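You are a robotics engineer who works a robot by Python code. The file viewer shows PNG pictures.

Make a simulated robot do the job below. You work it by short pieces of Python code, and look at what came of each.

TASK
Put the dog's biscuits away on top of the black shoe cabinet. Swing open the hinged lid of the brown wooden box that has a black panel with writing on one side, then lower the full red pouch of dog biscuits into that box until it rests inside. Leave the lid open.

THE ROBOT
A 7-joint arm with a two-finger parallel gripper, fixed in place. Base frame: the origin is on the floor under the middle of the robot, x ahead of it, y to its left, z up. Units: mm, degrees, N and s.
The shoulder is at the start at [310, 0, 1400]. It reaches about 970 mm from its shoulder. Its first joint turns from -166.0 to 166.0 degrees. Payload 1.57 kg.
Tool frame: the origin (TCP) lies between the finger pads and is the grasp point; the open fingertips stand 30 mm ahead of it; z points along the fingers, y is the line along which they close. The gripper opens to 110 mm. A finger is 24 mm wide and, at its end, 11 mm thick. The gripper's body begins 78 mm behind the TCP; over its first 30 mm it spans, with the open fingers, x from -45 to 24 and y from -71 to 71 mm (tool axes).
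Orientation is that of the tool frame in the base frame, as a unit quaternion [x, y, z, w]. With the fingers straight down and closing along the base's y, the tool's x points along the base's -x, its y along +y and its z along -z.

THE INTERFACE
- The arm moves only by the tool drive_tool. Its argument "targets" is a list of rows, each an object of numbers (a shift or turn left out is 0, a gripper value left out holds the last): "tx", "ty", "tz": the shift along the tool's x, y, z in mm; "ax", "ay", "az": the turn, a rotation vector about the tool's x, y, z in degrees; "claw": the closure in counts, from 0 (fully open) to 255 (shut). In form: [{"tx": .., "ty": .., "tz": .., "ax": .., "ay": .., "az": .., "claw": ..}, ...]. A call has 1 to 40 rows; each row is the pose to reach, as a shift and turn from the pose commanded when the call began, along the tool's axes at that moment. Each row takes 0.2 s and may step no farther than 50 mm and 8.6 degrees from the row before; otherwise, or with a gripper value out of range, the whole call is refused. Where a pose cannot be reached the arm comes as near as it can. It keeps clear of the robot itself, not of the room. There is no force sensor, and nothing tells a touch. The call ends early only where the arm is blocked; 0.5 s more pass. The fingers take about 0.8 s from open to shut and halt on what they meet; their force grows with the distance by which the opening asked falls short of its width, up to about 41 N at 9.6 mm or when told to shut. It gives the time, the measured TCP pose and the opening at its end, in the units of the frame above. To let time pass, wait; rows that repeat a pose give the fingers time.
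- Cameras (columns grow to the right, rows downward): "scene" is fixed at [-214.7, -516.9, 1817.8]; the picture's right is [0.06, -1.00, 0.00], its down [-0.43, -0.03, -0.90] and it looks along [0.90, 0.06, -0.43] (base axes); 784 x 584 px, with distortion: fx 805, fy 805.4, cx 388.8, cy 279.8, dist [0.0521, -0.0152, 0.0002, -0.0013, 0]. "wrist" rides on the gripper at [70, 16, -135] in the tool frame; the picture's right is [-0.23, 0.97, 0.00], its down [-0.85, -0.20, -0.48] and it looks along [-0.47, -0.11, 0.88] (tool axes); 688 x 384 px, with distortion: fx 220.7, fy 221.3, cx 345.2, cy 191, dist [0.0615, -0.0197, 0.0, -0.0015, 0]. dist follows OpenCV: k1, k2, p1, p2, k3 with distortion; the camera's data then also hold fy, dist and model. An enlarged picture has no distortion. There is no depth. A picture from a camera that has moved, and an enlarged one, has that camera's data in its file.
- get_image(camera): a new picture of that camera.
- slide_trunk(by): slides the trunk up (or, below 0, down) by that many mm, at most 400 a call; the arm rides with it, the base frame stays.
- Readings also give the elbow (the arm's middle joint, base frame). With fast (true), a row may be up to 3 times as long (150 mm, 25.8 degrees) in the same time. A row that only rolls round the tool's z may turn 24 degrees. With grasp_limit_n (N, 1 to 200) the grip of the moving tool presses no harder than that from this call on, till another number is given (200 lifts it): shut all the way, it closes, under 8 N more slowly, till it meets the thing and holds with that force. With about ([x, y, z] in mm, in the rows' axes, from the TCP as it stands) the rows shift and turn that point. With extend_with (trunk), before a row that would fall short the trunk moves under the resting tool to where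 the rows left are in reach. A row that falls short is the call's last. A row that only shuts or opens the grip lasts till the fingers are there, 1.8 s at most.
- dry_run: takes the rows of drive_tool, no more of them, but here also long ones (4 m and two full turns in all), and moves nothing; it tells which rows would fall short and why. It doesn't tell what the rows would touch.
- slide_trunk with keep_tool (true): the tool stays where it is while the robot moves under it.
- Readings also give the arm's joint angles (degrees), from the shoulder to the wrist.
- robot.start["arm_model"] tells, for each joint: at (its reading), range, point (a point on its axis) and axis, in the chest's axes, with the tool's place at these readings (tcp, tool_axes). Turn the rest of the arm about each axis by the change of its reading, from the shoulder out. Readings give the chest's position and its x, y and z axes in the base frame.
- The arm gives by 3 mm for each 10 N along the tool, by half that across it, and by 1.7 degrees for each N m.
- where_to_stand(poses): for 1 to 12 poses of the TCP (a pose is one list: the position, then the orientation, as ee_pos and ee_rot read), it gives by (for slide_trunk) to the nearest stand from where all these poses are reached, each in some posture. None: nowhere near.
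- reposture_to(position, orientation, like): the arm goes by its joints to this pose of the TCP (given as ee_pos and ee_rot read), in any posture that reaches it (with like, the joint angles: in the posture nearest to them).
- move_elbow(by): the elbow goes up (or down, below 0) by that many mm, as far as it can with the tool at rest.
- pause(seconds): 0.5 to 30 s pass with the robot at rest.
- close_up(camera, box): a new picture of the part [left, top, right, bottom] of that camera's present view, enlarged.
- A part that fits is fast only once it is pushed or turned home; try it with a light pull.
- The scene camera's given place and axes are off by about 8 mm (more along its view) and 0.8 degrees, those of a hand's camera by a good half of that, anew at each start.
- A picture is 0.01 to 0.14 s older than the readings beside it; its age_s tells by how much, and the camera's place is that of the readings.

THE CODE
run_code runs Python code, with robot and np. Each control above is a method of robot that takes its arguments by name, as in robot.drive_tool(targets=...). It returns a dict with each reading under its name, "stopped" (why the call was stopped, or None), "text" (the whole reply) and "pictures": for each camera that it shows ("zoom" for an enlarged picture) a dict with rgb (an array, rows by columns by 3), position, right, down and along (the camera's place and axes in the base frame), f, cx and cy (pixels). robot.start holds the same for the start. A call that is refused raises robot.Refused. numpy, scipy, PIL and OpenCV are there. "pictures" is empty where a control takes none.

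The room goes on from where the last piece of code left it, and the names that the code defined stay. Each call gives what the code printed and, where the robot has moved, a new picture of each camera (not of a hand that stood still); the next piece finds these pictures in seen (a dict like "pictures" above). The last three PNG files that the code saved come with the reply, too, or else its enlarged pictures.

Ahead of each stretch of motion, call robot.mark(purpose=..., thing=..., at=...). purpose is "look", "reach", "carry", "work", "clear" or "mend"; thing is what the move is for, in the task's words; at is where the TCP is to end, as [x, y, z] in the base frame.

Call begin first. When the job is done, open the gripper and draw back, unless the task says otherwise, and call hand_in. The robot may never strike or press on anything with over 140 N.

Request:
begin()

```text
The code runs in /workdir/runs/start0.
time_s: 0.0
ee_pos: [825.7, 126.5, 1500.0]
ee_rot: [0.001, 1.0, 0.0, 0.0]
grip_width: 109.6
joint angles: [24.2, 117.5, -70.9, 70.8, 112.0, -115.2, 56.3]
elbow: [628.4, -103.7, 1587.4]
trunk travel left (down, up): [-575.0, 35.0]
chest position: [310.9, 1.2, 1398.9]
chest axes: [[1.0, 0.0, -0.0007], [0.0, 1.0, -0.0001], [0.0007, 0.0001, 1.0]]
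at 0 s; pictures: scene, wrist
```

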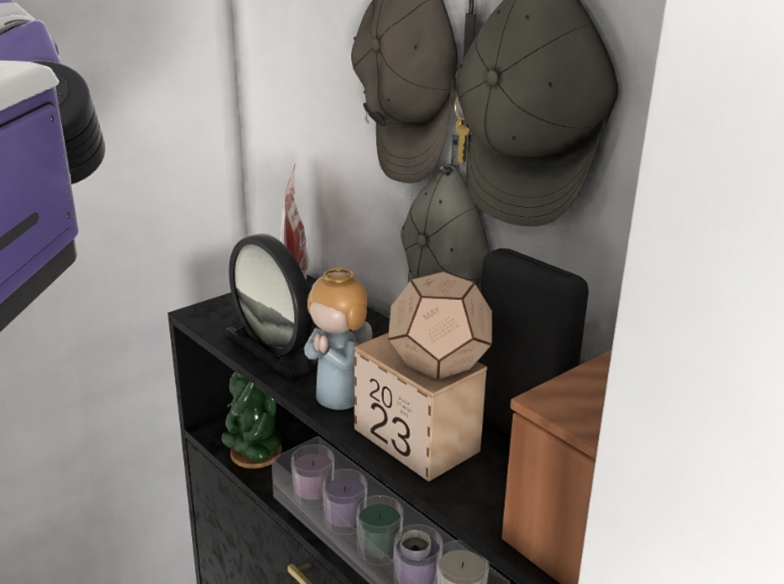

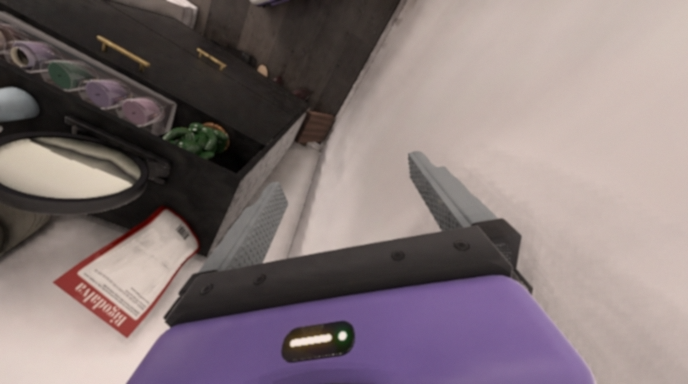

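```python
import json
def show(d,ind=0):
    for k,v in d.items():
        if isinstance(v,dict):
            print(' '*ind+k+':'); show(v,ind+2)
        elif isinstance(v,np.ndarray) and v.size>30:
            print(' '*ind+k, v.shape)
        else: print(' '*ind+k, v)
show(robot.start)
r=robot.close_up(camera='scene',box=[200,130,400,330])
show(r)
r=robot.close_up(camera='scene',box=[450,330,700,584])
r=robot.close_up(camera='wrist',box=[0,150,260,384])
```

```text
stopped None
text time_s: 0.0
ee_pos: [825.7, 126.5, 1500.0]
ee_rot: [0.001, 1.0, 0.0, 0.0]
grip_width: 109.6
joint angles: [24.2, 117.5, -70.9, 70.8, 112.0, -115.2, 56.3]
elbow: [628.4, -103.7, 1587.4]
trunk travel left (down, up): [-575.0, 35.0]
chest position: [310.9, 1.2, 1398.9]
chest axes: [[1.0, 0.0, -0.0007], [0.0, 1.0, -0.0001], [0.0007, 0.0001, 1.0]]
time_s 0.0
ee_pos [825.7, 126.5, 1500.0]
ee_rot [0.001, 1.0, 0.0, 0.0]
grip_width 109.6
joint angles [24.2, 117.5, -70.9, 70.8, 112.0, -115.2, 56.3]
elbow [628.4, -103.7, 1587.4]
trunk travel left (down, up) [-575.0, 35.0]
chest position [310.9, 1.2, 1398.9]
chest axes [[1.0, 0.0, -0.0007], [0.0, 1.0, -0.0001], [0.0007, 0.0001, 1.0]]
pictures:
  scene:
    position [-214.7 -516.9 1817.8]
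    right [ 0.0647 -0.9979  0.    ]
    down [-0.4279 -0.0277 -0.9034]
    along [ 0.9015  0.0584 -0.4288]
    f 805.0
    cx 388.8
    cy 279.8
    fy 805.4
    dist [ 0.0521 -0.0152  0.0002 -0.0013  0.    ]
    model radial
    age_s 0.11
    rgb (584, 784, 3)
  wrist:
    position [ 755.9  144.2 1634.2]
    right [ 0.2285  0.9735 -0.0021]
    down [ 0.8545 -0.1996  0.4796]
    along [ 0.4665 -0.1113 -0.8775]
    f 220.7
    cx 345.2
    cy 191.0
    fy 221.3
    dist [ 0.0615 -0.0197  0.     -0.0015  0.    ]
    model radial
    age_s 0.093
    rgb (384, 688, 3)
arm_model:
  at [24.2, 117.46, -70.91, 70.8, 112.0, -115.17, 56.29]
  range [[-164.0, 164.0], [-84.0, 124.0], [-147.0, 147.0], [2.0, 147.0], [-164.0, 164.0], [-115.0, 115.0], [-172.0, 172.0]]
  point [[-1.1, -0.2, 101.0], [-1.0, -0.2, 1.0], [91.6, -41.9, 53.8], [317.2, -103.9, 188.2], [397.5, -47.0, 247.3], [513.0, 126.1, 345.4], [513.1, 126.1, 275.4]]
  axis [[0.0007, 0.0001, -1.0], [-0.41, -0.9121, -0.0004], [0.809, -0.3639, 0.4616], [-0.5321, -0.1198, 0.8382], [0.5019, 0.7527, 0.4262], [0.8315, -0.5555, 0.0017], [0.002, -0.0001, -1.0]]
  slides [False, False, False, False, False, False, False]
  tcp [513.4, 126.1, 102.4]
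  tool_axes [[-1.0, 0.0005, -0.002], [0.0005, 1.0, -0.0001], [0.002, -0.0001, -1.0]]
stopped None
text 2.93 times; it has an f, cx and cy of its own
2.93 times; it has an f, cx and cy of its own 
pictures:
  zoom:
    position [-214.7 -516.9 1817.8]
    right [ 0.0647 -0.9979  0.    ]
    down [-0.4279 -0.0277 -0.9034]
    along [ 0.9015  0.0584 -0.4288]
    f 2357.9
    cx 651.0
    cy 437.8
    age_s 0.11
    rgb (585, 784, 3)
at 0 s; pictures: 002_zoom.png, 003_zoom.png, 004_zoom.png
```

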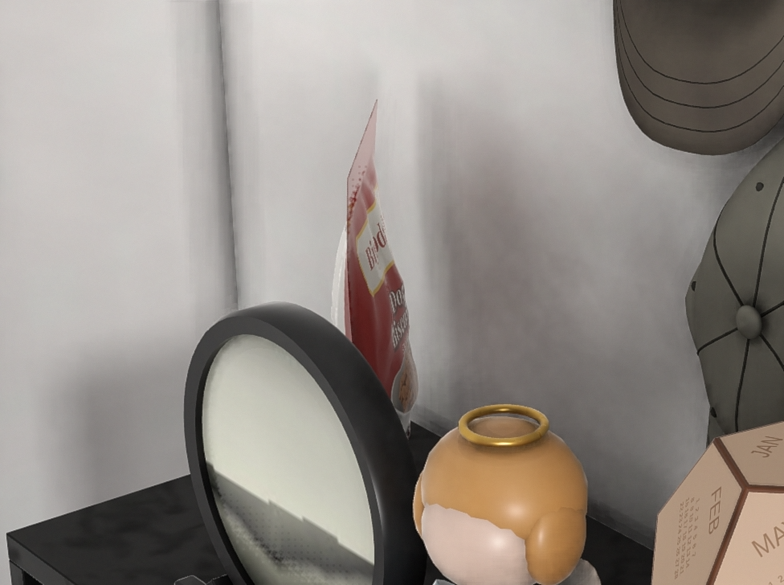

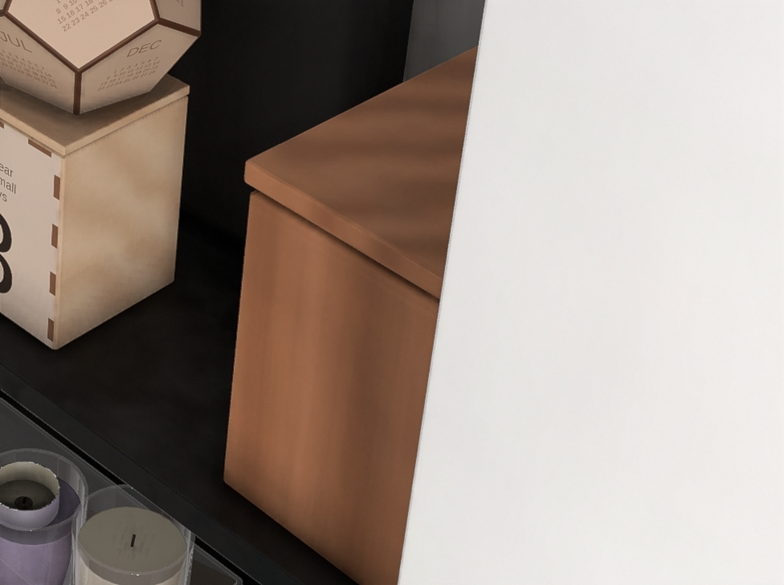

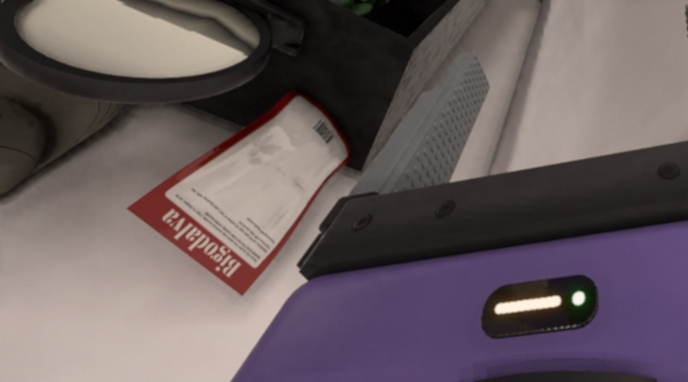

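```python
import cv2
from PIL import Image
from scipy.spatial.transform import Rotation as Rot
np.set_printoptions(precision=1,suppress=True,linewidth=160)
def ray(c,u,v):
    f=c['f'];fy=c.get('fy',f)
    K=np.array([[f,0,c['cx']],[0,fy,c['cy']],[0,0,1.]])
    d=np.array(c.get('dist',np.zeros(5)),float)
    p=cv2.undistortPointsIter(np.array([[[u,v]]],float),K,d,None,None,(cv2.TERM_CRITERIA_COUNT|cv2.TERM_CRITERIA_EPS,100,1e-9))[0,0]
    w=p[0]*np.array(c['right'])+p[1]*np.array(c['down'])+np.array(c['along'])
    return np.array(c['position'],float),w/np.linalg.norm(w)
def proj(c,P):
    P=np.atleast_2d(np.array(P,float))-np.array(c['position'])
    Q=np.stack([P@np.array(c['right']),P@np.array(c['down']),P@np.array(c['along'])],1)
    f=c['f'];fy=c.get('fy',f)
    K=np.array([[f,0,c['cx']],[0,fy,c['cy']],[0,0,1.]])
    d=np.array(c.get('dist',np.zeros(5)),float)
    return cv2.projectPoints(Q,np.zeros(3),np.zeros(3),K,d)[0][:,0]
def tri(*obs):
    A=np.zeros((3,3));b=np.zeros(3);rs=[]
    for c,u,v in obs:
        o,d=ray(c,u,v);M=np.eye(3)-np.outer(d,d);A+=M;b+=M@o;rs.append((o,M))
    P=np.linalg.solve(A,b)
    return P,np.array([np.linalg.norm(M@(P-o)) for o,M in rs])
def onz(c,u,v,z):
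    o,d=ray(c,u,v);return o+d*(z-o[2])/d[2]
def save(c,name,box=None,s=2,gam=1.0):
    im=c['rgb']
    if gam!=1: im=(255*(im/255.)**gam).astype(np.uint8)
    im=Image.fromarray(im)
    if box: im=im.crop(box)
    im=im.resize((int(im.width*s),int(im.height*s)),Image.BICUBIC);im.save(name)
S0=robot.start['pictures']['scene'];W0=robot.start['pictures']['wrist']
save(S0,'a.png',s=1.7,gam=0.6);save(W0,'b.png',box=(0,0,400,384),s=3,gam=0.6)
print(tri((S0,168,314),(W0,241,176)))
print(tri((S0,294,165),(W0,127,336)))
print(tri((S0,284,192),(W0,55,281)))
```

```text
(array([ 889.4,  -99.8, 1225.6]), array([3.9, 3.9]))
(array([1045.1, -280. , 1421.8]), array([0.2, 0.2]))
(array([ 913.3, -287.7, 1421.6]), array([0.5, 0.5]))
at 0 s; pictures: a.png, b.png
```

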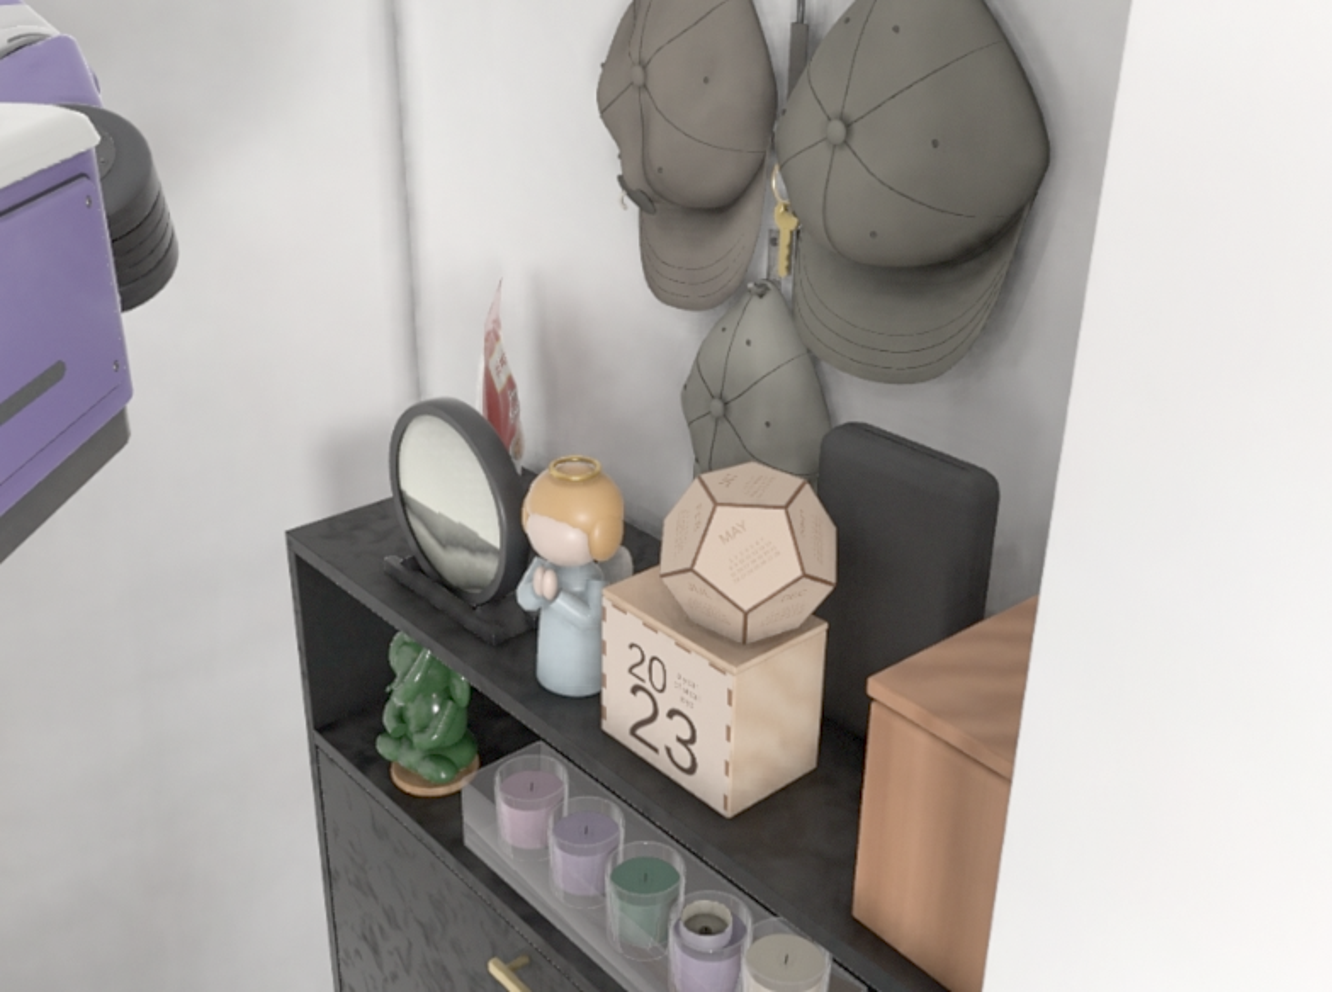

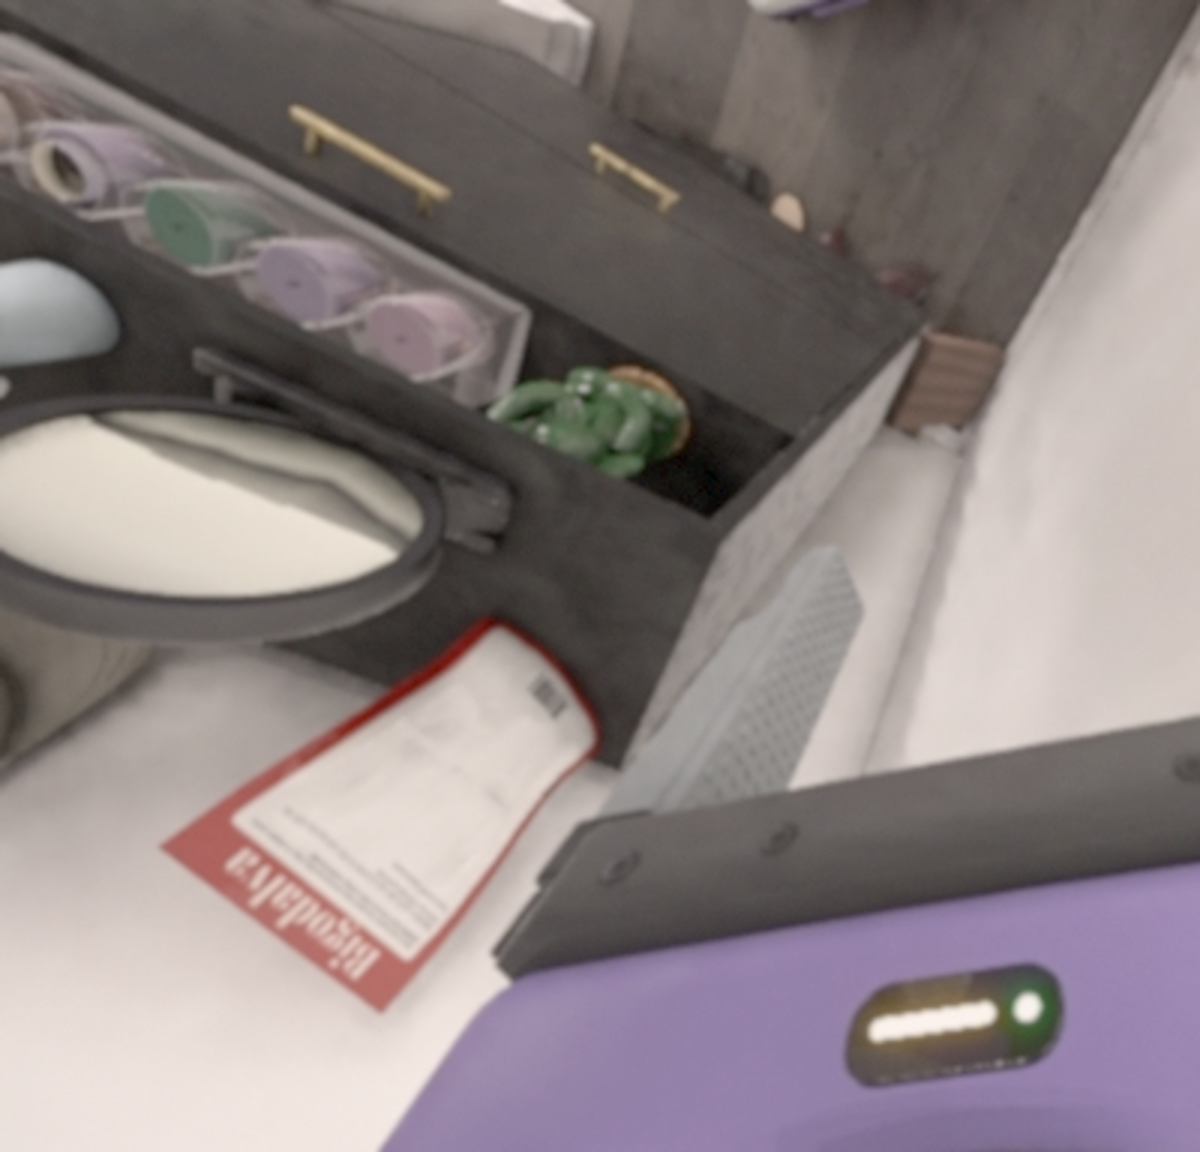

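```python
Z=1226
k=1.7
for n,(u,v) in dict(cabFL=(286,533),front1=(500,680),front2=(870,945),left_back=(390,497),back1=(545,478),back2=(655,540),boxFLb=(853,915),boxFb2=(945,990),calFR=(727,815),calFL=(602,733),calBR=(816,768),angel=(572,680),mirL=(386,572),mirR=(495,645)).items():
    print(n,onz(S0,u/k,v/k,Z))
for n,(u,v) in dict(cabFL=(718,530),front1=(400,370),front2=(100,215),leftback=(620,770),back1=(380,690),back2=(260,648),p1=(490,618),p2=(598,745),mirL=(510,490),mirR=(195,352)).items():
    print('W',n,onz(W0,u/3,v/3,Z))
# box top corner
B=onz(S0,853/k,915/k,Z)
for z in range(1340,1420,10): print(z,proj(S0,[B[0],B[1],z])[0]*k)
# wall edge
for v in (0,300,584):
    print(ray(S0,{0:665,300:622,584:577}[v],v))
```

```text
cabFL [ 884.1  -99.1 1226. ]
front1 [ 657.5 -336.9 1226. ]
front2 [ 400.6 -599.4 1226. ]
left_back [ 964.1 -176.1 1226. ]
back1 [1016.5 -320.5 1226. ]
back2 [ 891.8 -439.7 1226. ]
boxFLb [ 424.2 -591.  1226. ]
boxFb2 [ 369.5 -638.7 1226. ]
calFR [ 510.5 -513.7 1226. ]
calFL [ 595.  -421.9 1226. ]
calBR [ 564.4 -574.4 1226. ]
angel [ 660.9 -391.9 1226. ]
mirL [ 817.6 -208.7 1226. ]
mirR [ 706.3 -324.4 1226. ]
W cabFL [ 892.7 -107.2 1226. ]
W front1 [ 758.3 -236.4 1226. ]
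W front2 [ 653.5 -336.1 1226. ]
W leftback [1073.6 -278.7 1226. ]
W back1 [ 958.5 -404.5 1226. ]
W back2 [ 906.5 -459.4 1226. ]
W p1 [ 920.5 -290.7 1226. ]
W p2 [1045.2 -281.6 1226. ]
W mirL [ 837.8 -220.7 1226. ]
W mirR [ 724.4 -341.3 1226. ]
1340 [864.7 759.2]
1350 [865.8 744.6]
1360 [866.9 729.9]
1370 [868.  715.1]
1380 [869.1 700.1]
1390 [870.3 684.9]
1400 [871.5 669.5]
1410 [872.6 654. ]
(array([-214.7, -516.9, 1817.8]), array([ 1. , -0.2, -0.1]))
(array([-214.7, -516.9, 1817.8]), array([ 0.9, -0.2, -0.4]))
(array([-214.7, -516.9, 1817.8]), array([ 0.7, -0.2, -0.7]))
at 0 s; pictures: none, as the robot has not moved
```

```python
from scipy.optimize import least_squares
from scipy.spatial.transform import Slerp
AM=robot.start['arm_model']
q0=np.array(AM['at']);PT=np.array(AM['point']);AX=np.array(AM['axis']);AX=AX/np.linalg.norm(AX,axis=1)[:,None];RG=np.array(AM['range'])
TCP0=np.array(AM['tcp']);R0=np.array(AM['tool_axes']).T
CH=np.array(robot.start['chest position'])
def fk(q,ch=None):
    ch=CH if ch is None else ch
    R=np.eye(3);t=np.zeros(3);pts=[]
    for i in range(7):
        pts.append(R@PT[i]+t+ch)
        Ri=Rot.from_rotvec(AX[i]*np.radians(q[i]-q0[i])).as_matrix()
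        t=t+R@(PT[i]-Ri@PT[i]);R=R@Ri
    return R@TCP0+t+ch,R@R0,np.array(pts)
def ik(p,R,qi,ch=None,wreg=0.02):
    def f(q):
        pp,RR,_=fk(q,ch)
        return np.r_[pp-p,np.degrees(Rot.from_matrix(RR@R.T).as_rotvec())*4,wreg*(q-qi)]
    s=least_squares(f,np.clip(qi,RG[:,0]+1e-3,RG[:,1]-1e-3),bounds=(RG[:,0],RG[:,1]))
    return s.x,np.linalg.norm(s.fun[:6])
O=np.array([889.,-102.,0]);U=np.array([-0.70,-0.714,0]);U/=np.linalg.norm(U);Wv=np.array([-U[1],U[0],0]);Zv=np.array([0,0,1.])
print(Wv*100)
def c2b(u,w,z): return O+u*U+w*Wv+z*Zv
def b2c(P): 
    P=np.array(P)-O;return np.array([P@U,P@Wv,P[2]])
def ori(az,pitch,roll=0):
    # az: heading of fingers (deg, base), pitch: below horizontal; roll 0 = camera under / toward robot
    a=np.radians(az);p=np.radians(pitch)
    z=np.array([np.cos(a)*np.cos(p),np.sin(a)*np.cos(p),-np.sin(p)])
    y=np.array([-np.sin(a),np.cos(a),0]);x=np.cross(y,z)
    return np.stack([x,y,z],1)@Rot.from_euler('z',roll,degrees=True).as_matrix()
cur=dict(p=np.array(robot.start['ee_pos']),R=Rot.from_quat(robot.start['ee_rot']).as_matrix(),q=np.array(robot.start['joint angles']))
def rows_for(poses,p0=None,R0_=None):
    p0=cur['p'] if p0 is None else p0;Rr=cur['R'] if R0_ is None else R0_
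    rows=[]
    for ps in poses:
        p,R=ps[0],ps[1]
        t=Rr.T@(np.array(p)-p0);a=np.degrees(Rot.from_matrix(Rr.T@R).as_rotvec())
        d=dict(tx=t[0],ty=t[1],tz=t[2],ax=a[0],ay=a[1],az=a[2])
        d={k:float(round(v,3)) for k,v in d.items()}
        if len(ps)>2 and ps[2] is not None: d['claw']=int(round(ps[2]))
        rows.append(d)
    return rows
for roll in (0,90,-90,180):
  for pitch in (45,):
    p=c2b(720,-130,1560);R=ori(-55,pitch,roll)
    q,e=ik(p,R,cur['q'])
    print(roll,p,q,e,b2c(fk(q)[2][3]),b2c(fk(q)[2][5]))
    print(robot.dry_run(targets=rows_for([(p,R)]))['text'])
# mirror top
print(tri((S0,440/k,398/k),(W0,150/3,632/3)))
```

```text
[ 71.4 -70.    0. ]
0 [ 292.1 -525.1 1560. ] [ 128.5   87.6  -23.2  100.1   79.8 -114.2   15.4] 0.011165897365917821 [ 711.  -431.  1418.8] [ 688.5 -298.9 1731.9]
would fall short: row 1 (row 1: the arm would meet the robot's body; short by 631.0 mm and 52.0 degrees; another posture of the arm reaches the last pose; with extend_with the robot looks for a place from which the rows are in reach)
90 [ 292.1 -525.1 1560. ] [ 127.8   87.3  -22.5  100.1   79.1 -115.   105.2] 0.012608915157735543 [ 710.5 -426.8 1417. ] [ 688.6 -298.9 1731.8]
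would fall short: row 1 (row 1: the arm would meet the robot's body; short by 570.0 mm and 99.0 degrees; another posture of the arm reaches the last pose; with extend_with the robot looks for a place from which the rows are in reach)
-90 [ 292.1 -525.1 1560. ] [ 131.4   89.   -26.4  100.1   82.7 -110.6  -74. ] 0.018529993711792838 [ 712.6 -448.6 1427. ] [ 688.5 -298.9 1731.9]
would fall short: row 1 (row 1: the arm would meet the robot's body; short by 804.0 mm and 54.0 degrees; another posture of the arm reaches the last pose; with extend_with the robot looks for a place from which the rows are in reach)
180 [ 292.1 -525.1 1560. ] [ 133.1   89.8  -28.2  100.1   84.3 -108.6 -163.8] 0.02874615874902693 [ 713.1 -458.6 1432.1] [ 688.5 -298.9 1731.8]
would fall short: row 1 (row 1: the arm would meet the robot's body; short by 824.0 mm and 127.0 degrees; another posture of the arm reaches the last pose; with extend_with the robot looks for a place from which the rows are in reach)
(array([ 830.7, -264.2, 1385.5]), array([1., 1.]))
at 0 s; pictures: scene, wrist
```

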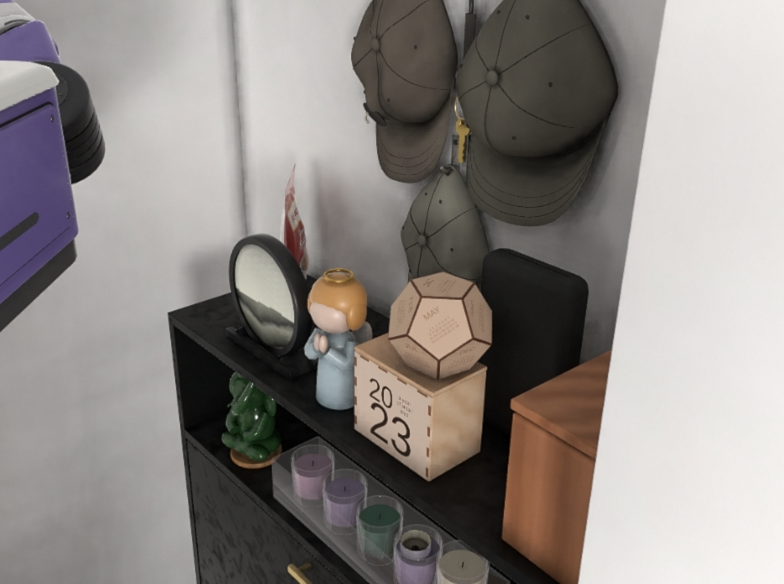

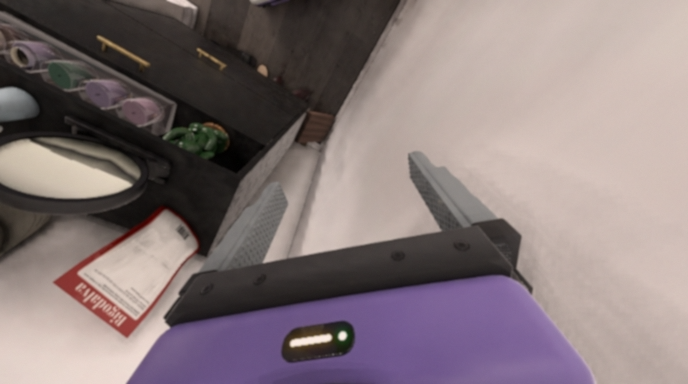

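```python
np.set_printoptions(precision=2,suppress=True,linewidth=170)
for v in (0,300,584):
    o,d=ray(S0,{0:665,300:622,584:577}[v],v);print(np.degrees(np.arctan2(d[1],d[0])))
def onw(c,u,v,w):
    o,d=ray(c,u,v);t=(w-(o-O)@Wv)/(d@Wv);return b2c(o+t*d)
for n,(u,v,w) in dict(cap1brim=(410,182,225),cap1btn=(376,45,150),cap2brim=(530,224,225),cap2btn=(492,77,150),cap2right=(618,90,240),cap3btn=(423,240,160),blackTL=(490,250,200),blackTR=(587,280,230)).items():
    print(n,onw(S0,u,v,w))
print('pouch',b2c([1045,-280,1422]),b2c([913,-288,1422]),'mirror top',b2c([830,-264,1385]))
np.set_printoptions(precision=1,suppress=True,linewidth=170)
for roll in (0,180):
  for nm,p,R in [('pouch',np.array([965,-284,1400]),ori(0,45,roll)),('pouchup',np.array([900,-250,1590]),ori(-10,45,roll)),('overbox',c2b(760,80,1600),ori(-80,45,roll)),('overbox',c2b(760,80,1600),ori(-45,45,roll)),('lid',c2b(760,-25,1380),ori(-50,0,roll)),('look',c2b(680,-140,1530),ori(-65,40,roll))]:
    qi=cur['q'].copy();qi[0]=24-np.degrees(np.arctan2(p[1],p[0]-310));qi[6]=30 if roll==0 else -150
    q,e=ik(p,R,qi)
    print(roll,nm,p,q,round(e,1),b2c(fk(q)[2][3]),b2c(fk(q)[2][5]))
```

```text
-14.217293534222163
-14.219347210451943
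-13.631023444678053
cap1brim [ 305.81  225.   1466.83]
cap1btn [ 323.48  150.   1657.84]
cap2brim [ 514.34  225.   1466.34]
cap2btn [ 507.28  150.   1647.76]
cap2right [ 601.09  240.   1635.96]
cap3btn [ 399.5   160.   1428.29]
blackTL [ 476.13  200.   1427.65]
blackTR [ 597.77  230.   1420.51]
pouch [  17.89  236.01 1422.  ] [ 116.02  147.35 1422.  ] mirror top [ 156.98   71.28 1385.  ]
0 pouch [ 965 -284 1400] [ 68.6  95.  -69.   83.9  80.2 -68.2  16.9] 0.0 [ 454.4 -125.3 1446.5] [ 197.    59.1 1571.9]
0 pouchup [ 900 -250 1590] [ 68.5 112.9 -58.2  81.   87.2 -84.2  29.3] 0.0 [ 442.9 -158.8 1566.9] [ 195.1  -30.2 1761.9]
0 overbox [ 414.1 -700.7 1600. ] [116.6 119.6 -71.   63.1  85.3 -80.8  32.3] 0.0 [ 631.1 -351.5 1598.8] [ 660.1  -59.7 1771.9]
0 overbox [ 414.1 -700.7 1600. ] [115.  113.7 -61.2  47.7 101.5 -82.9 -13. ] 0.0 [ 643.6 -340.8 1569.9] [ 758.3  -91.8 1771.9]
0 lid [ 339.1 -627.2 1380. ] [147.1  51.1 -56.2 113.4  70.2 -40.9  -9.3] 0.0 [ 641.5 -522.9 1176.7] [ 736.5 -266.9 1380.1]
0 look [ 313.  -489.6 1530. ] [146.5  93.2 -39.8 118.   86.5 -92.7  35.8] 0.0 [ 707.9 -541.5 1450.4] [ 614.7 -314.2 1686.3]
180 pouch [ 965 -284 1400] [  68.6   94.9  -69.    84.    80.2  -68.2 -163.1] 0.0 [ 454.5 -125.3 1446.4] [ 197.1   59.  1571.8]
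180 pouchup [ 900 -250 1590] [  68.5  112.9  -58.2   81.    87.2  -84.2 -150.6] 0.0 [ 443.  -158.7 1566.8] [ 195.1  -30.3 1761.8]
180 overbox [ 414.1 -700.7 1600. ] [ 116.6  119.5  -71.    63.1   85.2  -80.8 -147.7] 0.0 [ 631.1 -351.6 1598.7] [ 660.1  -59.8 1771.8]
180 overbox [ 414.1 -700.7 1600. ] [ 120.8  108.4  -55.8   67.8   90.   -79.6 -172. ] 46.7 [ 669.7 -371.2 1540.7] [ 710.3 -107.1 1751.9]
180 lid [ 339.1 -627.2 1380. ] [ 156.7   71.2  -78.1  113.4   68.3  -18.1 -172. ] 0.0 [ 682.6 -589.2 1284.3] [ 736.4 -266.8 1380. ]
180 look [ 313.  -489.6 1530. ] [ 146.5   93.2  -39.8  118.1   86.5  -92.7 -144.1] 0.0 [ 707.9 -541.5 1450.4] [ 614.6 -314.3 1686.2]
at 0 s; pictures: none, as the robot has not moved
```

```python
from scipy.interpolate import CubicSpline, PchipInterpolator
from scipy.spatial.transform import RotationSpline
def path(keys,vmax=42,amax=7.0,ease=True,lin=False):
    # keys: list of (p,R,claw) after the current pose; smooth spline, eased
    ks=[(cur['p'],cur['R'],cur.get('claw',0))]+[ (np.array(k[0],float),k[1],k[2] if len(k)>2 else None) for k in keys]
    cl=[];last=ks[0][2]
    for k_ in ks:
        last=k_[2] if k_[2] is not None else last;cl.append(last)
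    d=[0]
    for a,b in zip(ks[:-1],ks[1:]):
        d.append(d[-1]+max(np.linalg.norm(a[0]-b[0])/vmax,np.degrees(Rot.from_matrix(a[1].T@b[1]).magnitude())/amax,1e-3))
    d=np.array(d);P=np.array([k_[0] for k_ in ks]);RR=Rot.from_matrix([k_[1] for k_ in ks])
    if lin or len(ks)==2:
        fp=lambda s:np.stack([np.interp(s,d,P[:,i]) for i in range(3)],-1);fr=Slerp(d,RR)
    else:
        fp=PchipInterpolator(d,P);fr=RotationSpline(d,RR)
    ss=np.linspace(0,d[-1],600);pp=fp(ss);rr=fr(ss)
    st=np.maximum(np.linalg.norm(np.diff(pp,axis=0),axis=1)/vmax,np.degrees((rr[:-1].inv()*rr[1:]).magnitude())/amax)
    L=np.r_[0,np.cumsum(st)]
    n=max(1,int(np.ceil(L[-1]+(1.6 if ease and L[-1]>1.5 else 0))))
    w=np.ones(n)
    if ease and n>=5: w[0]=w[-1]=0.45;w[1]=w[-2]=0.8
    elif ease and n>=3: w[0]=w[-1]=0.6
    fr_=np.cumsum(w)/w.sum()*L[-1]
    s=np.clip(np.interp(fr_,L,ss),0,d[-1])
    return [(fp(x),fr(x).as_matrix(),float(np.interp(x,d,cl))) for x in s]
def upd(r):
    cur['pm']=np.array(r['ee_pos']);cur['Rm']=Rot.from_quat(r['ee_rot']).as_matrix();cur['q']=np.array(r['joint angles'])
    cur['ch']=np.array(r['chest position'])
def go(poses,**kw):
    r=robot.drive_tool(targets=rows_for(poses),**kw)
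    upd(r)
    print(r['text'])
    err=np.linalg.norm(cur['pm']-poses[-1][0])
    if r['stopped'] is None:
        cur['p']=np.array(poses[-1][0]);cur['R']=poses[-1][1]
    else:
        cur['p']=cur['pm'];cur['R']=cur['Rm']
    if len(poses[-1])>2 and poses[-1][2] is not None: cur['claw']=poses[-1][2]
    print('err',round(err,2),'rot err',np.degrees(Rot.from_matrix(cur['Rm']@poses[-1][1].T).as_rotvec()),'cab',b2c(cur['pm']),'elbow cab',b2c(r['elbow']))
    return r
def dry(poses,**kw):
    print(len(poses),robot.dry_run(targets=rows_for(poses),**kw)['text'])
def sim(poses,step=2):
    q=cur['q'].copy()
    for i,ps in enumerate(poses):
        q,e=ik(ps[0],ps[1],q,cur.get('ch'))
        if i%step==0 or i==len(poses)-1: print(i,b2c(ps[0]),q,round(e,1),'elb',b2c(fk(q,cur.get('ch'))[2][3]))
cur['claw']=0
keys=[(np.array([790,-130,1530.]),ori(-20,66)),(np.array([610,-375,1550.]),ori(-50,50)),(c2b(700,-100,1530),ori(-68,42))]
ps=path(keys);dry(ps);sim(ps)
```

```text
23 every row is in reach
0 [-105.4 -192.3 1502.4] [  27.3  117.5  -70.    73.   111.4 -114.5   56.6] 0.0 elb [ 199.9 -178.7 1588. ]
2 [ -48.8 -143.9 1511.8] [  39.8  117.7  -65.3   82.3  108.7 -111.7   58.1] 0.0 elb [ 270.6 -159.  1591.3]
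4 [  18.3  -95.5 1521.5] [  53.   116.5  -59.8   91.1  104.5 -109.    59. ] 0.0 elb [ 349.4 -151.5 1587.3]
6 [  88.7  -51.5 1529.9] [  64.9  114.4  -55.1   97.6   99.4 -106.9   59.6] 0.0 elb [ 421.3 -157.7 1577.4]
8 [ 165.6  -21.  1537.5] [  75.7  112.3  -51.4  102.7   94.9 -106.4   60.7] 0.0 elb [ 485.1 -176.2 1566.7]
10 [ 247.6   -7.6 1544.1] [  85.9  110.1  -47.8  107.    91.6 -107.2   61.4] 0.0 elb [ 542.2 -205.  1555. ]
12 [ 330.8   -5.  1548.7] [  95.4  107.5  -44.6  110.2   88.5 -108.3   60.7] 0.0 elb [ 591.5 -240.9 1540.4]
14 [ 413.9  -10.5 1549.9] [ 104.4  104.3  -42.1  112.4   85.1 -109.    58.3] 0.0 elb [ 633.4 -282.3 1521.4]
16 [ 496.1  -24.4 1547.7] [ 113.   100.3  -39.8  113.5   82.  -108.9   53.2] 0.0 elb [ 667.8 -328.  1496.7]
18 [ 576.2  -46.8 1543. ] [ 121.1   95.9  -37.8  113.4   79.2 -107.9   46.3] 0.0 elb [ 692.9 -376.2 1468.7]
20 [ 653.5  -77.1 1535.7] [ 128.6   91.4  -36.2  112.3   76.5 -106.3   38.6] 0.0 elb [ 708.4 -424.5 1439.8]
22 [ 700. -100. 1530.] [ 132.9   88.7  -35.3  111.2   74.8 -105.1   34. ] 0.0 elb [ 713.4 -453.5 1422. ]
at 0 s; pictures: scene, wrist
```

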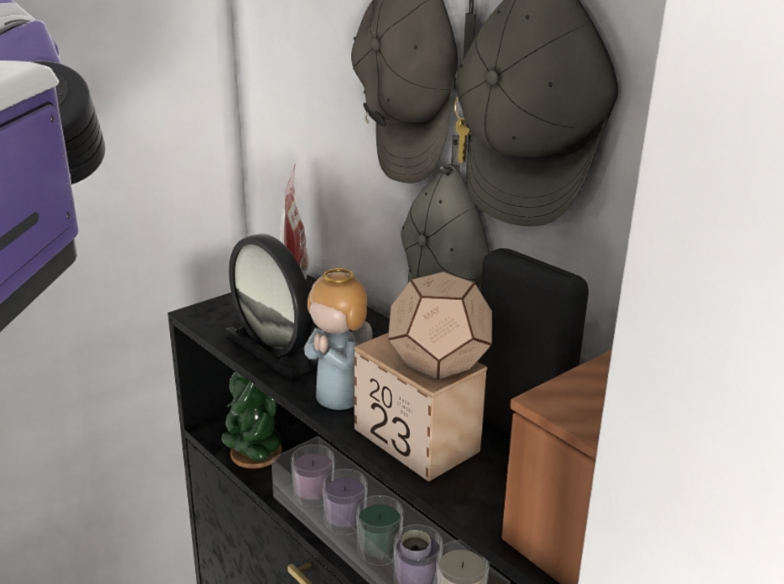

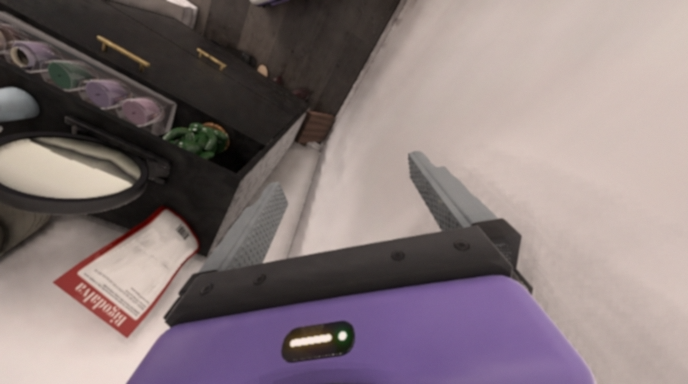

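```python
robot.mark(purpose='reach',thing='hinged lid of the brown wooden box',at=[float(x) for x in ps[-1][0]])
r=go(ps)
W1=robot.get_image(camera='wrist')['pictures']['wrist']
save(W1,'a.png',s=2,gam=0.7)
```

```text
time_s: 5.6
ee_pos: [328.0, -531.6, 1530.6]
ee_rot: [0.509, 0.758, -0.224, 0.339]
grip_width: 109.6
joint angles: [140.1, 94.6, -42.1, 111.0, 81.5, -95.2, 36.0]
elbow: [36.1, -263.3, 1456.2]
joints allow a turn about the tool's z of: [140.0, -50.0]
trunk travel left (down, up): [-575.0, 35.0]
chest position: [309.7, -1.8, 1398.5]
chest axes: [[1.0, -0.0001, 0.0], [0.0001, 1.0, 0.0007], [0.0, -0.0007, 1.0]]
err 0.79 rot err [ 0.1 -0.3  0.4] cab [ 699.5  -99.8 1530.6] elbow cab [ 712.3 -496.1 1456.2]
at 6 s; pictures: scene, wrist, a.png
```

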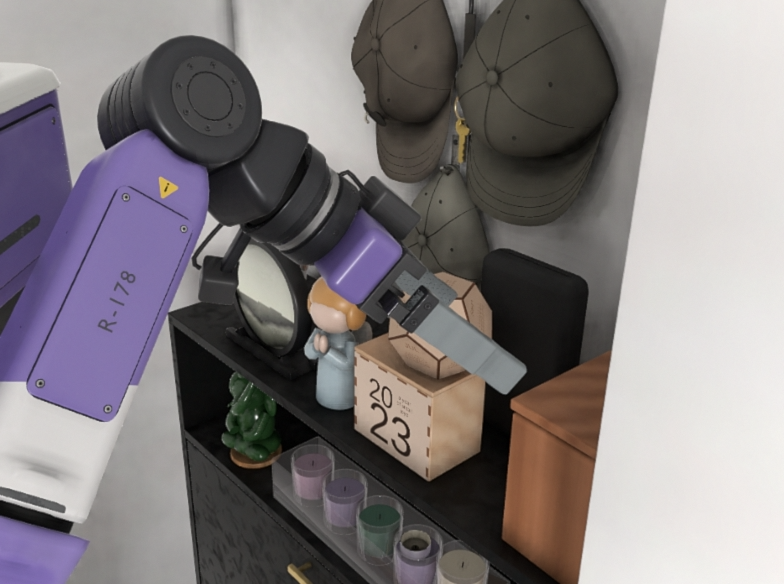

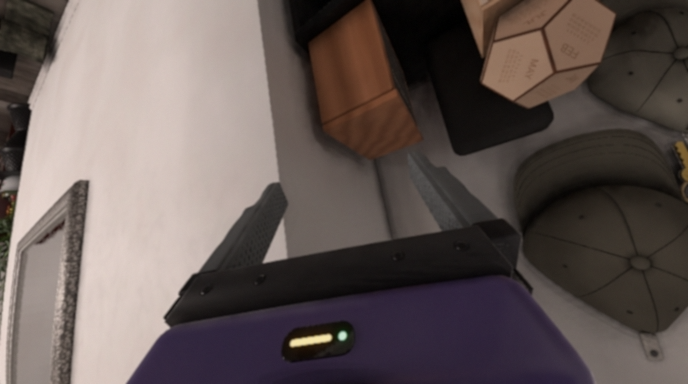

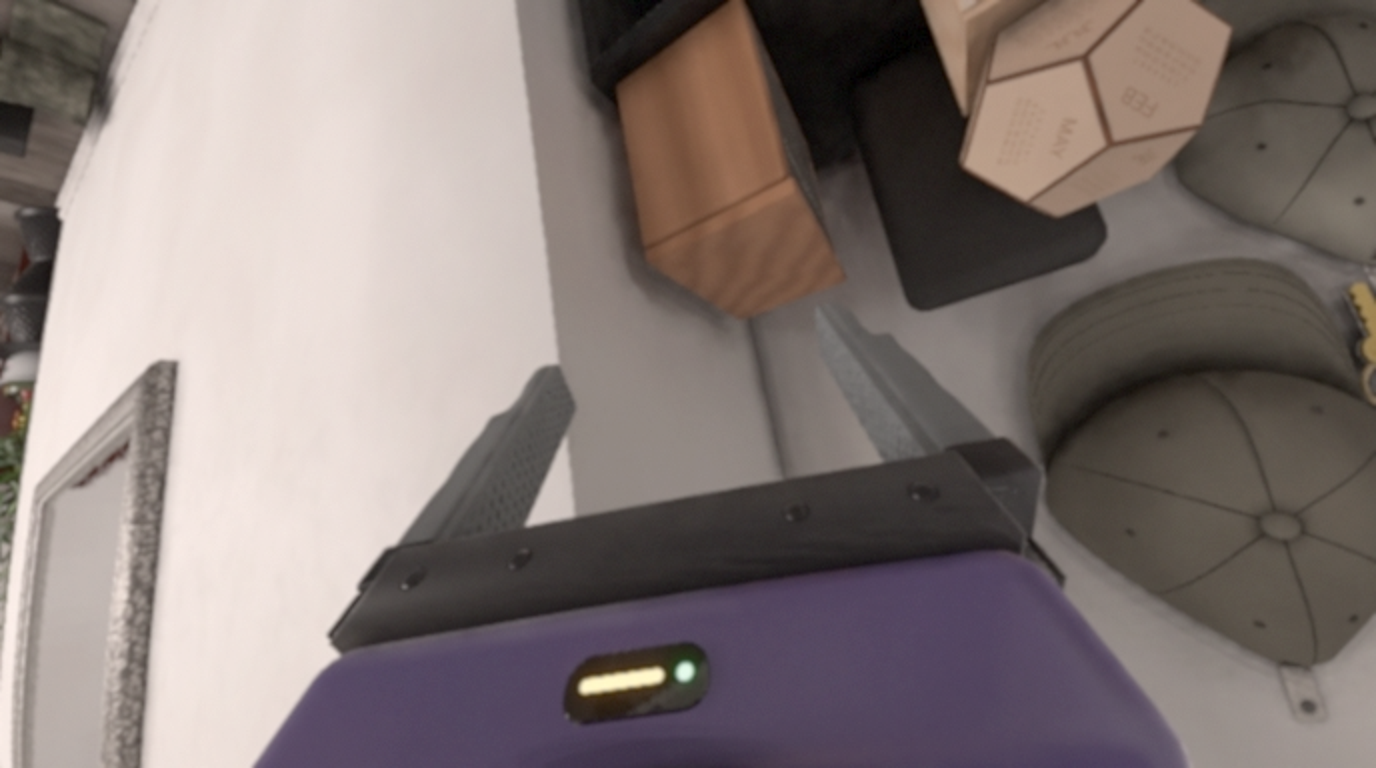

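```python
Z1=robot.close_up(camera='wrist',box=[270,0,470,170])['pictures']['zoom']
Z2=robot.close_up(camera='wrist',box=[310,75,430,170])['pictures']['zoom']
Z3=robot.close_up(camera='scene',box=[490,335,630,440])['pictures']['zoom']
save(Z1,'a.png',s=2,gam=0.55);save(Z2,'b.png',s=2,gam=0.55);save(Z3,'c.png',s=1.5,gam=0.8)
```

```text
at 6 s; pictures: a.png, b.png, c.png
```

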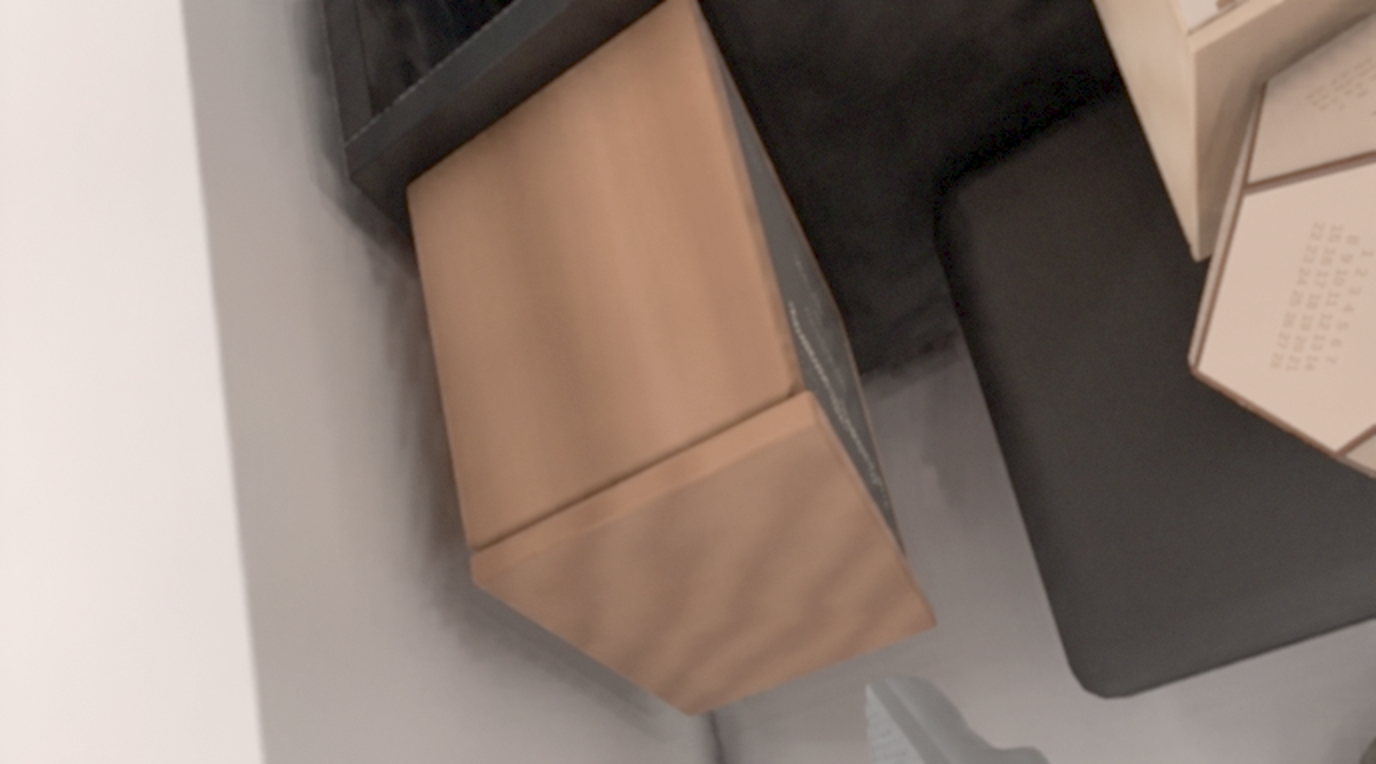

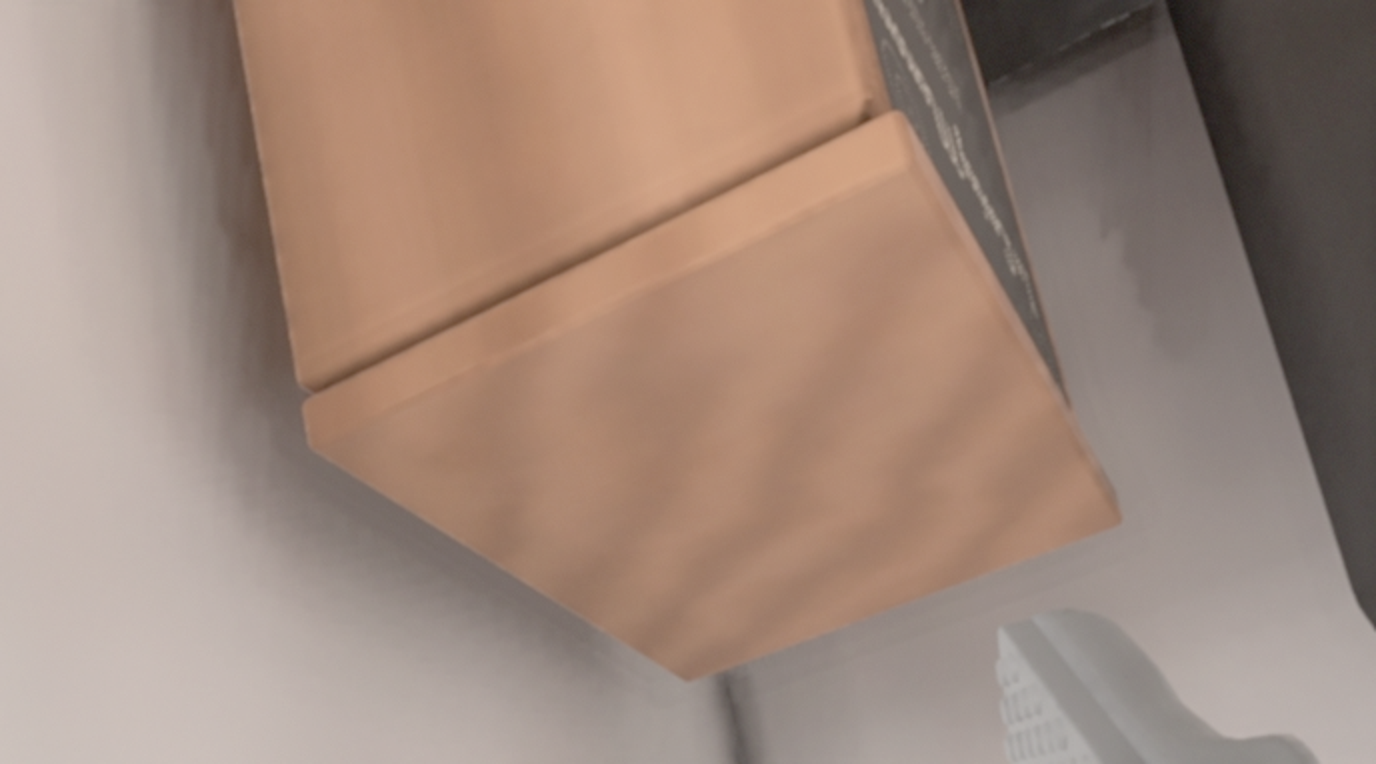

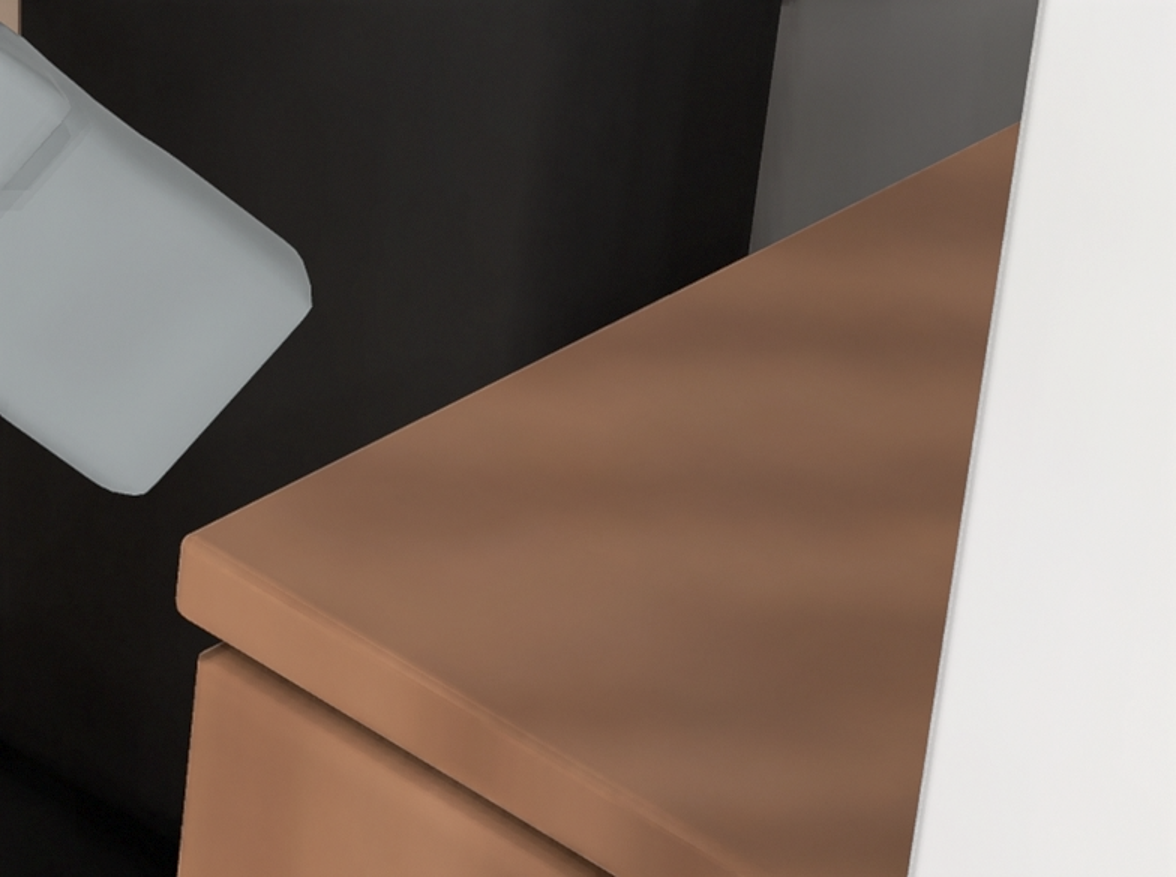

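```python
# lid near-left top corner
P,e=tri((Z2,912/2,165/2),(Z3,190/1.5,538/1.5));print('lid FL top',b2c(P),e)
P,e=tri((Z2,899/2,110/2),(Z3,180/1.5,610/1.5));print('lid FL bot',b2c(P),e)
P,e=tri((Z2,868/2,98/2),(Z3,203/1.5,655/1.5));print('body FL top',b2c(P),e)
P,e=tri((Z1,692/2,-5/2),(S0,853/k,915/k));print('body FL bot',b2c(P),e)
for zt in (1385,1390,1395):
    print(zt,[b2c(onz(Z2,u/2,v/2,zt)) for u,v in [(912,165),(310,447),(688,681),(1122,520)]])
print('bottom',[b2c(onz(Z1,u/2,v/2,1226)) for u,v in [(692,-5),(408,189),(845,320)]])
print('cab',[b2c(onz(Z1,u/2,v/2,1226)) for u,v in [(350,180),(600,15),(865,378),(955,345)]])
# wall corner edge
print(tri((W1,270,100),(S0,600,440)))
for (u,v) in [(258,0),(270,100),(288,255)]:
    o,d=ray(W1,u,v)
    # intersect with scene wall plane
    n=np.array([np.sin(np.radians(14.1)),np.cos(np.radians(14.1)),0]);t=(np.array(S0['position'])-o)@n/(d@n);print('wall edge',b2c(o+t*d),o+t*d)
print('inner corner',onw(W1,383,200,255),onw(W1,391,238,255))
print(b2c(W1['position']))
```

```text
lid FL top [ 672.1   16.2 1398.1] [7. 7.]
lid FL bot [ 671.7   16.2 1388.3] [7.1 7.1]
body FL top [ 675.6   16.2 1384. ] [7. 7.]
body FL bot [ 674.8   20.3 1232.3] [11.6 11.6]
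1385 [array([ 676.2,   48.5, 1385. ]), array([ 799.2,   42. , 1385. ]), array([ 805.5,  228. , 1385. ]), array([ 682.7,  231.3, 1385. ])]
1390 [array([ 674.9,   40.9, 1390. ]), array([ 794.5,   34.6, 1390. ]), array([ 800.6,  215.6, 1390. ]), array([ 681.2,  218.8, 1390. ])]
1395 [array([ 673.5,   33.3, 1395. ]), array([ 789.8,   27.2, 1395. ]), array([ 795.7,  203.1, 1395. ]), array([ 679.6,  206.3, 1395. ])]
bottom [array([ 677.7,   40. , 1226. ]), array([ 793.5,   32.8, 1226. ]), array([ 683.6,  222.8, 1226. ])]
cab [array([ 806.9,   16.1, 1226. ]), array([ 704.6,   25.8, 1226. ]), array([ 688.3,  272.2, 1226. ]), array([ 644.2,  282.4, 1226. ])]
(array([ 295.9, -630.8, 1416.6]), array([28.7, 28.7]))
wall edge [ 808.9  -53.2 1214.3] [ 284.8 -642.4 1214.3]
wall edge [ 809.1  -53.6 1374.6] [ 284.3 -642.2 1374.6]
wall edge [ 808.7  -52.9 1565.9] [ 285.1 -642.4 1565.9]
inner corner [ 805.2  255.  1479.5] [ 806.4  255.  1567. ]
[ 625.4 -229.2 1568.8]
at 6 s; pictures: none, as the robot has not moved
```

```python
S1=robot.get_image(camera='scene')['pictures']['scene']
pose1=(cur['pm'].copy(),cur['Rm'].copy())
pose0=(np.array(robot.start['ee_pos']),Rot.from_quat(robot.start['ee_rot']).as_matrix())
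ZL=robot.close_up(camera='wrist',box=[215,172,330,236])['pictures']['zoom']
ZR=robot.close_up(camera='wrist',box=[380,140,495,204])['pictures']['zoom']
ZS=robot.close_up(camera='scene',box=[350,250,550,400])['pictures']['zoom']
save(ZL,'a.png',s=2,gam=0.55);save(ZR,'b.png',s=2,gam=0.55);save(ZS,'c.png',s=1.5,gam=0.7)
def t2b(pose,v): return pose[0]+pose[1]@np.array(v,float)
for nm,c,s in (('L',ZL,2),('R',ZR,2),('S',ZS,1.5)):
    for sy in (-1,1):
        print(nm,sy,[tuple((proj(c,t2b(pose1,[x,sy*y,30]))[0]*s).round()) for y in (54.8,65.8) for x in (12,-12)])
```

```text
L -1 [(np.float64(713.0), np.float64(11.0)), (np.float64(837.0), np.float64(306.0)), (np.float64(563.0), np.float64(44.0)), (np.float64(694.0), np.float64(336.0))]
L 1 [(np.float64(2331.0), np.float64(-347.0)), (np.float64(2362.0), np.float64(-9.0)), (np.float64(2506.0), np.float64(-386.0)), (np.float64(2526.0), np.float64(-43.0))]
R -1 [(np.float64(-1235.0), np.float64(392.0)), (np.float64(-1111.0), np.float64(688.0)), (np.float64(-1386.0), np.float64(425.0)), (np.float64(-1254.0), np.float64(717.0))]
R 1 [(np.float64(384.0), np.float64(33.0)), (np.float64(416.0), np.float64(372.0)), (np.float64(560.0), np.float64(-5.0)), (np.float64(581.0), np.float64(338.0))]
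S -1 [(np.float64(885.0), np.float64(777.0)), (np.float64(1013.0), np.float64(632.0)), (np.float64(925.0), np.float64(825.0)), (np.float64(1055.0), np.float64(677.0))]
S 1 [(np.float64(549.0), np.float64(379.0)), (np.float64(657.0), np.float64(252.0)), (np.float64(520.0), np.float64(345.0)), (np.float64(627.0), np.float64(219.0))]
at 6 s; pictures: a.png, b.png, c.png
```

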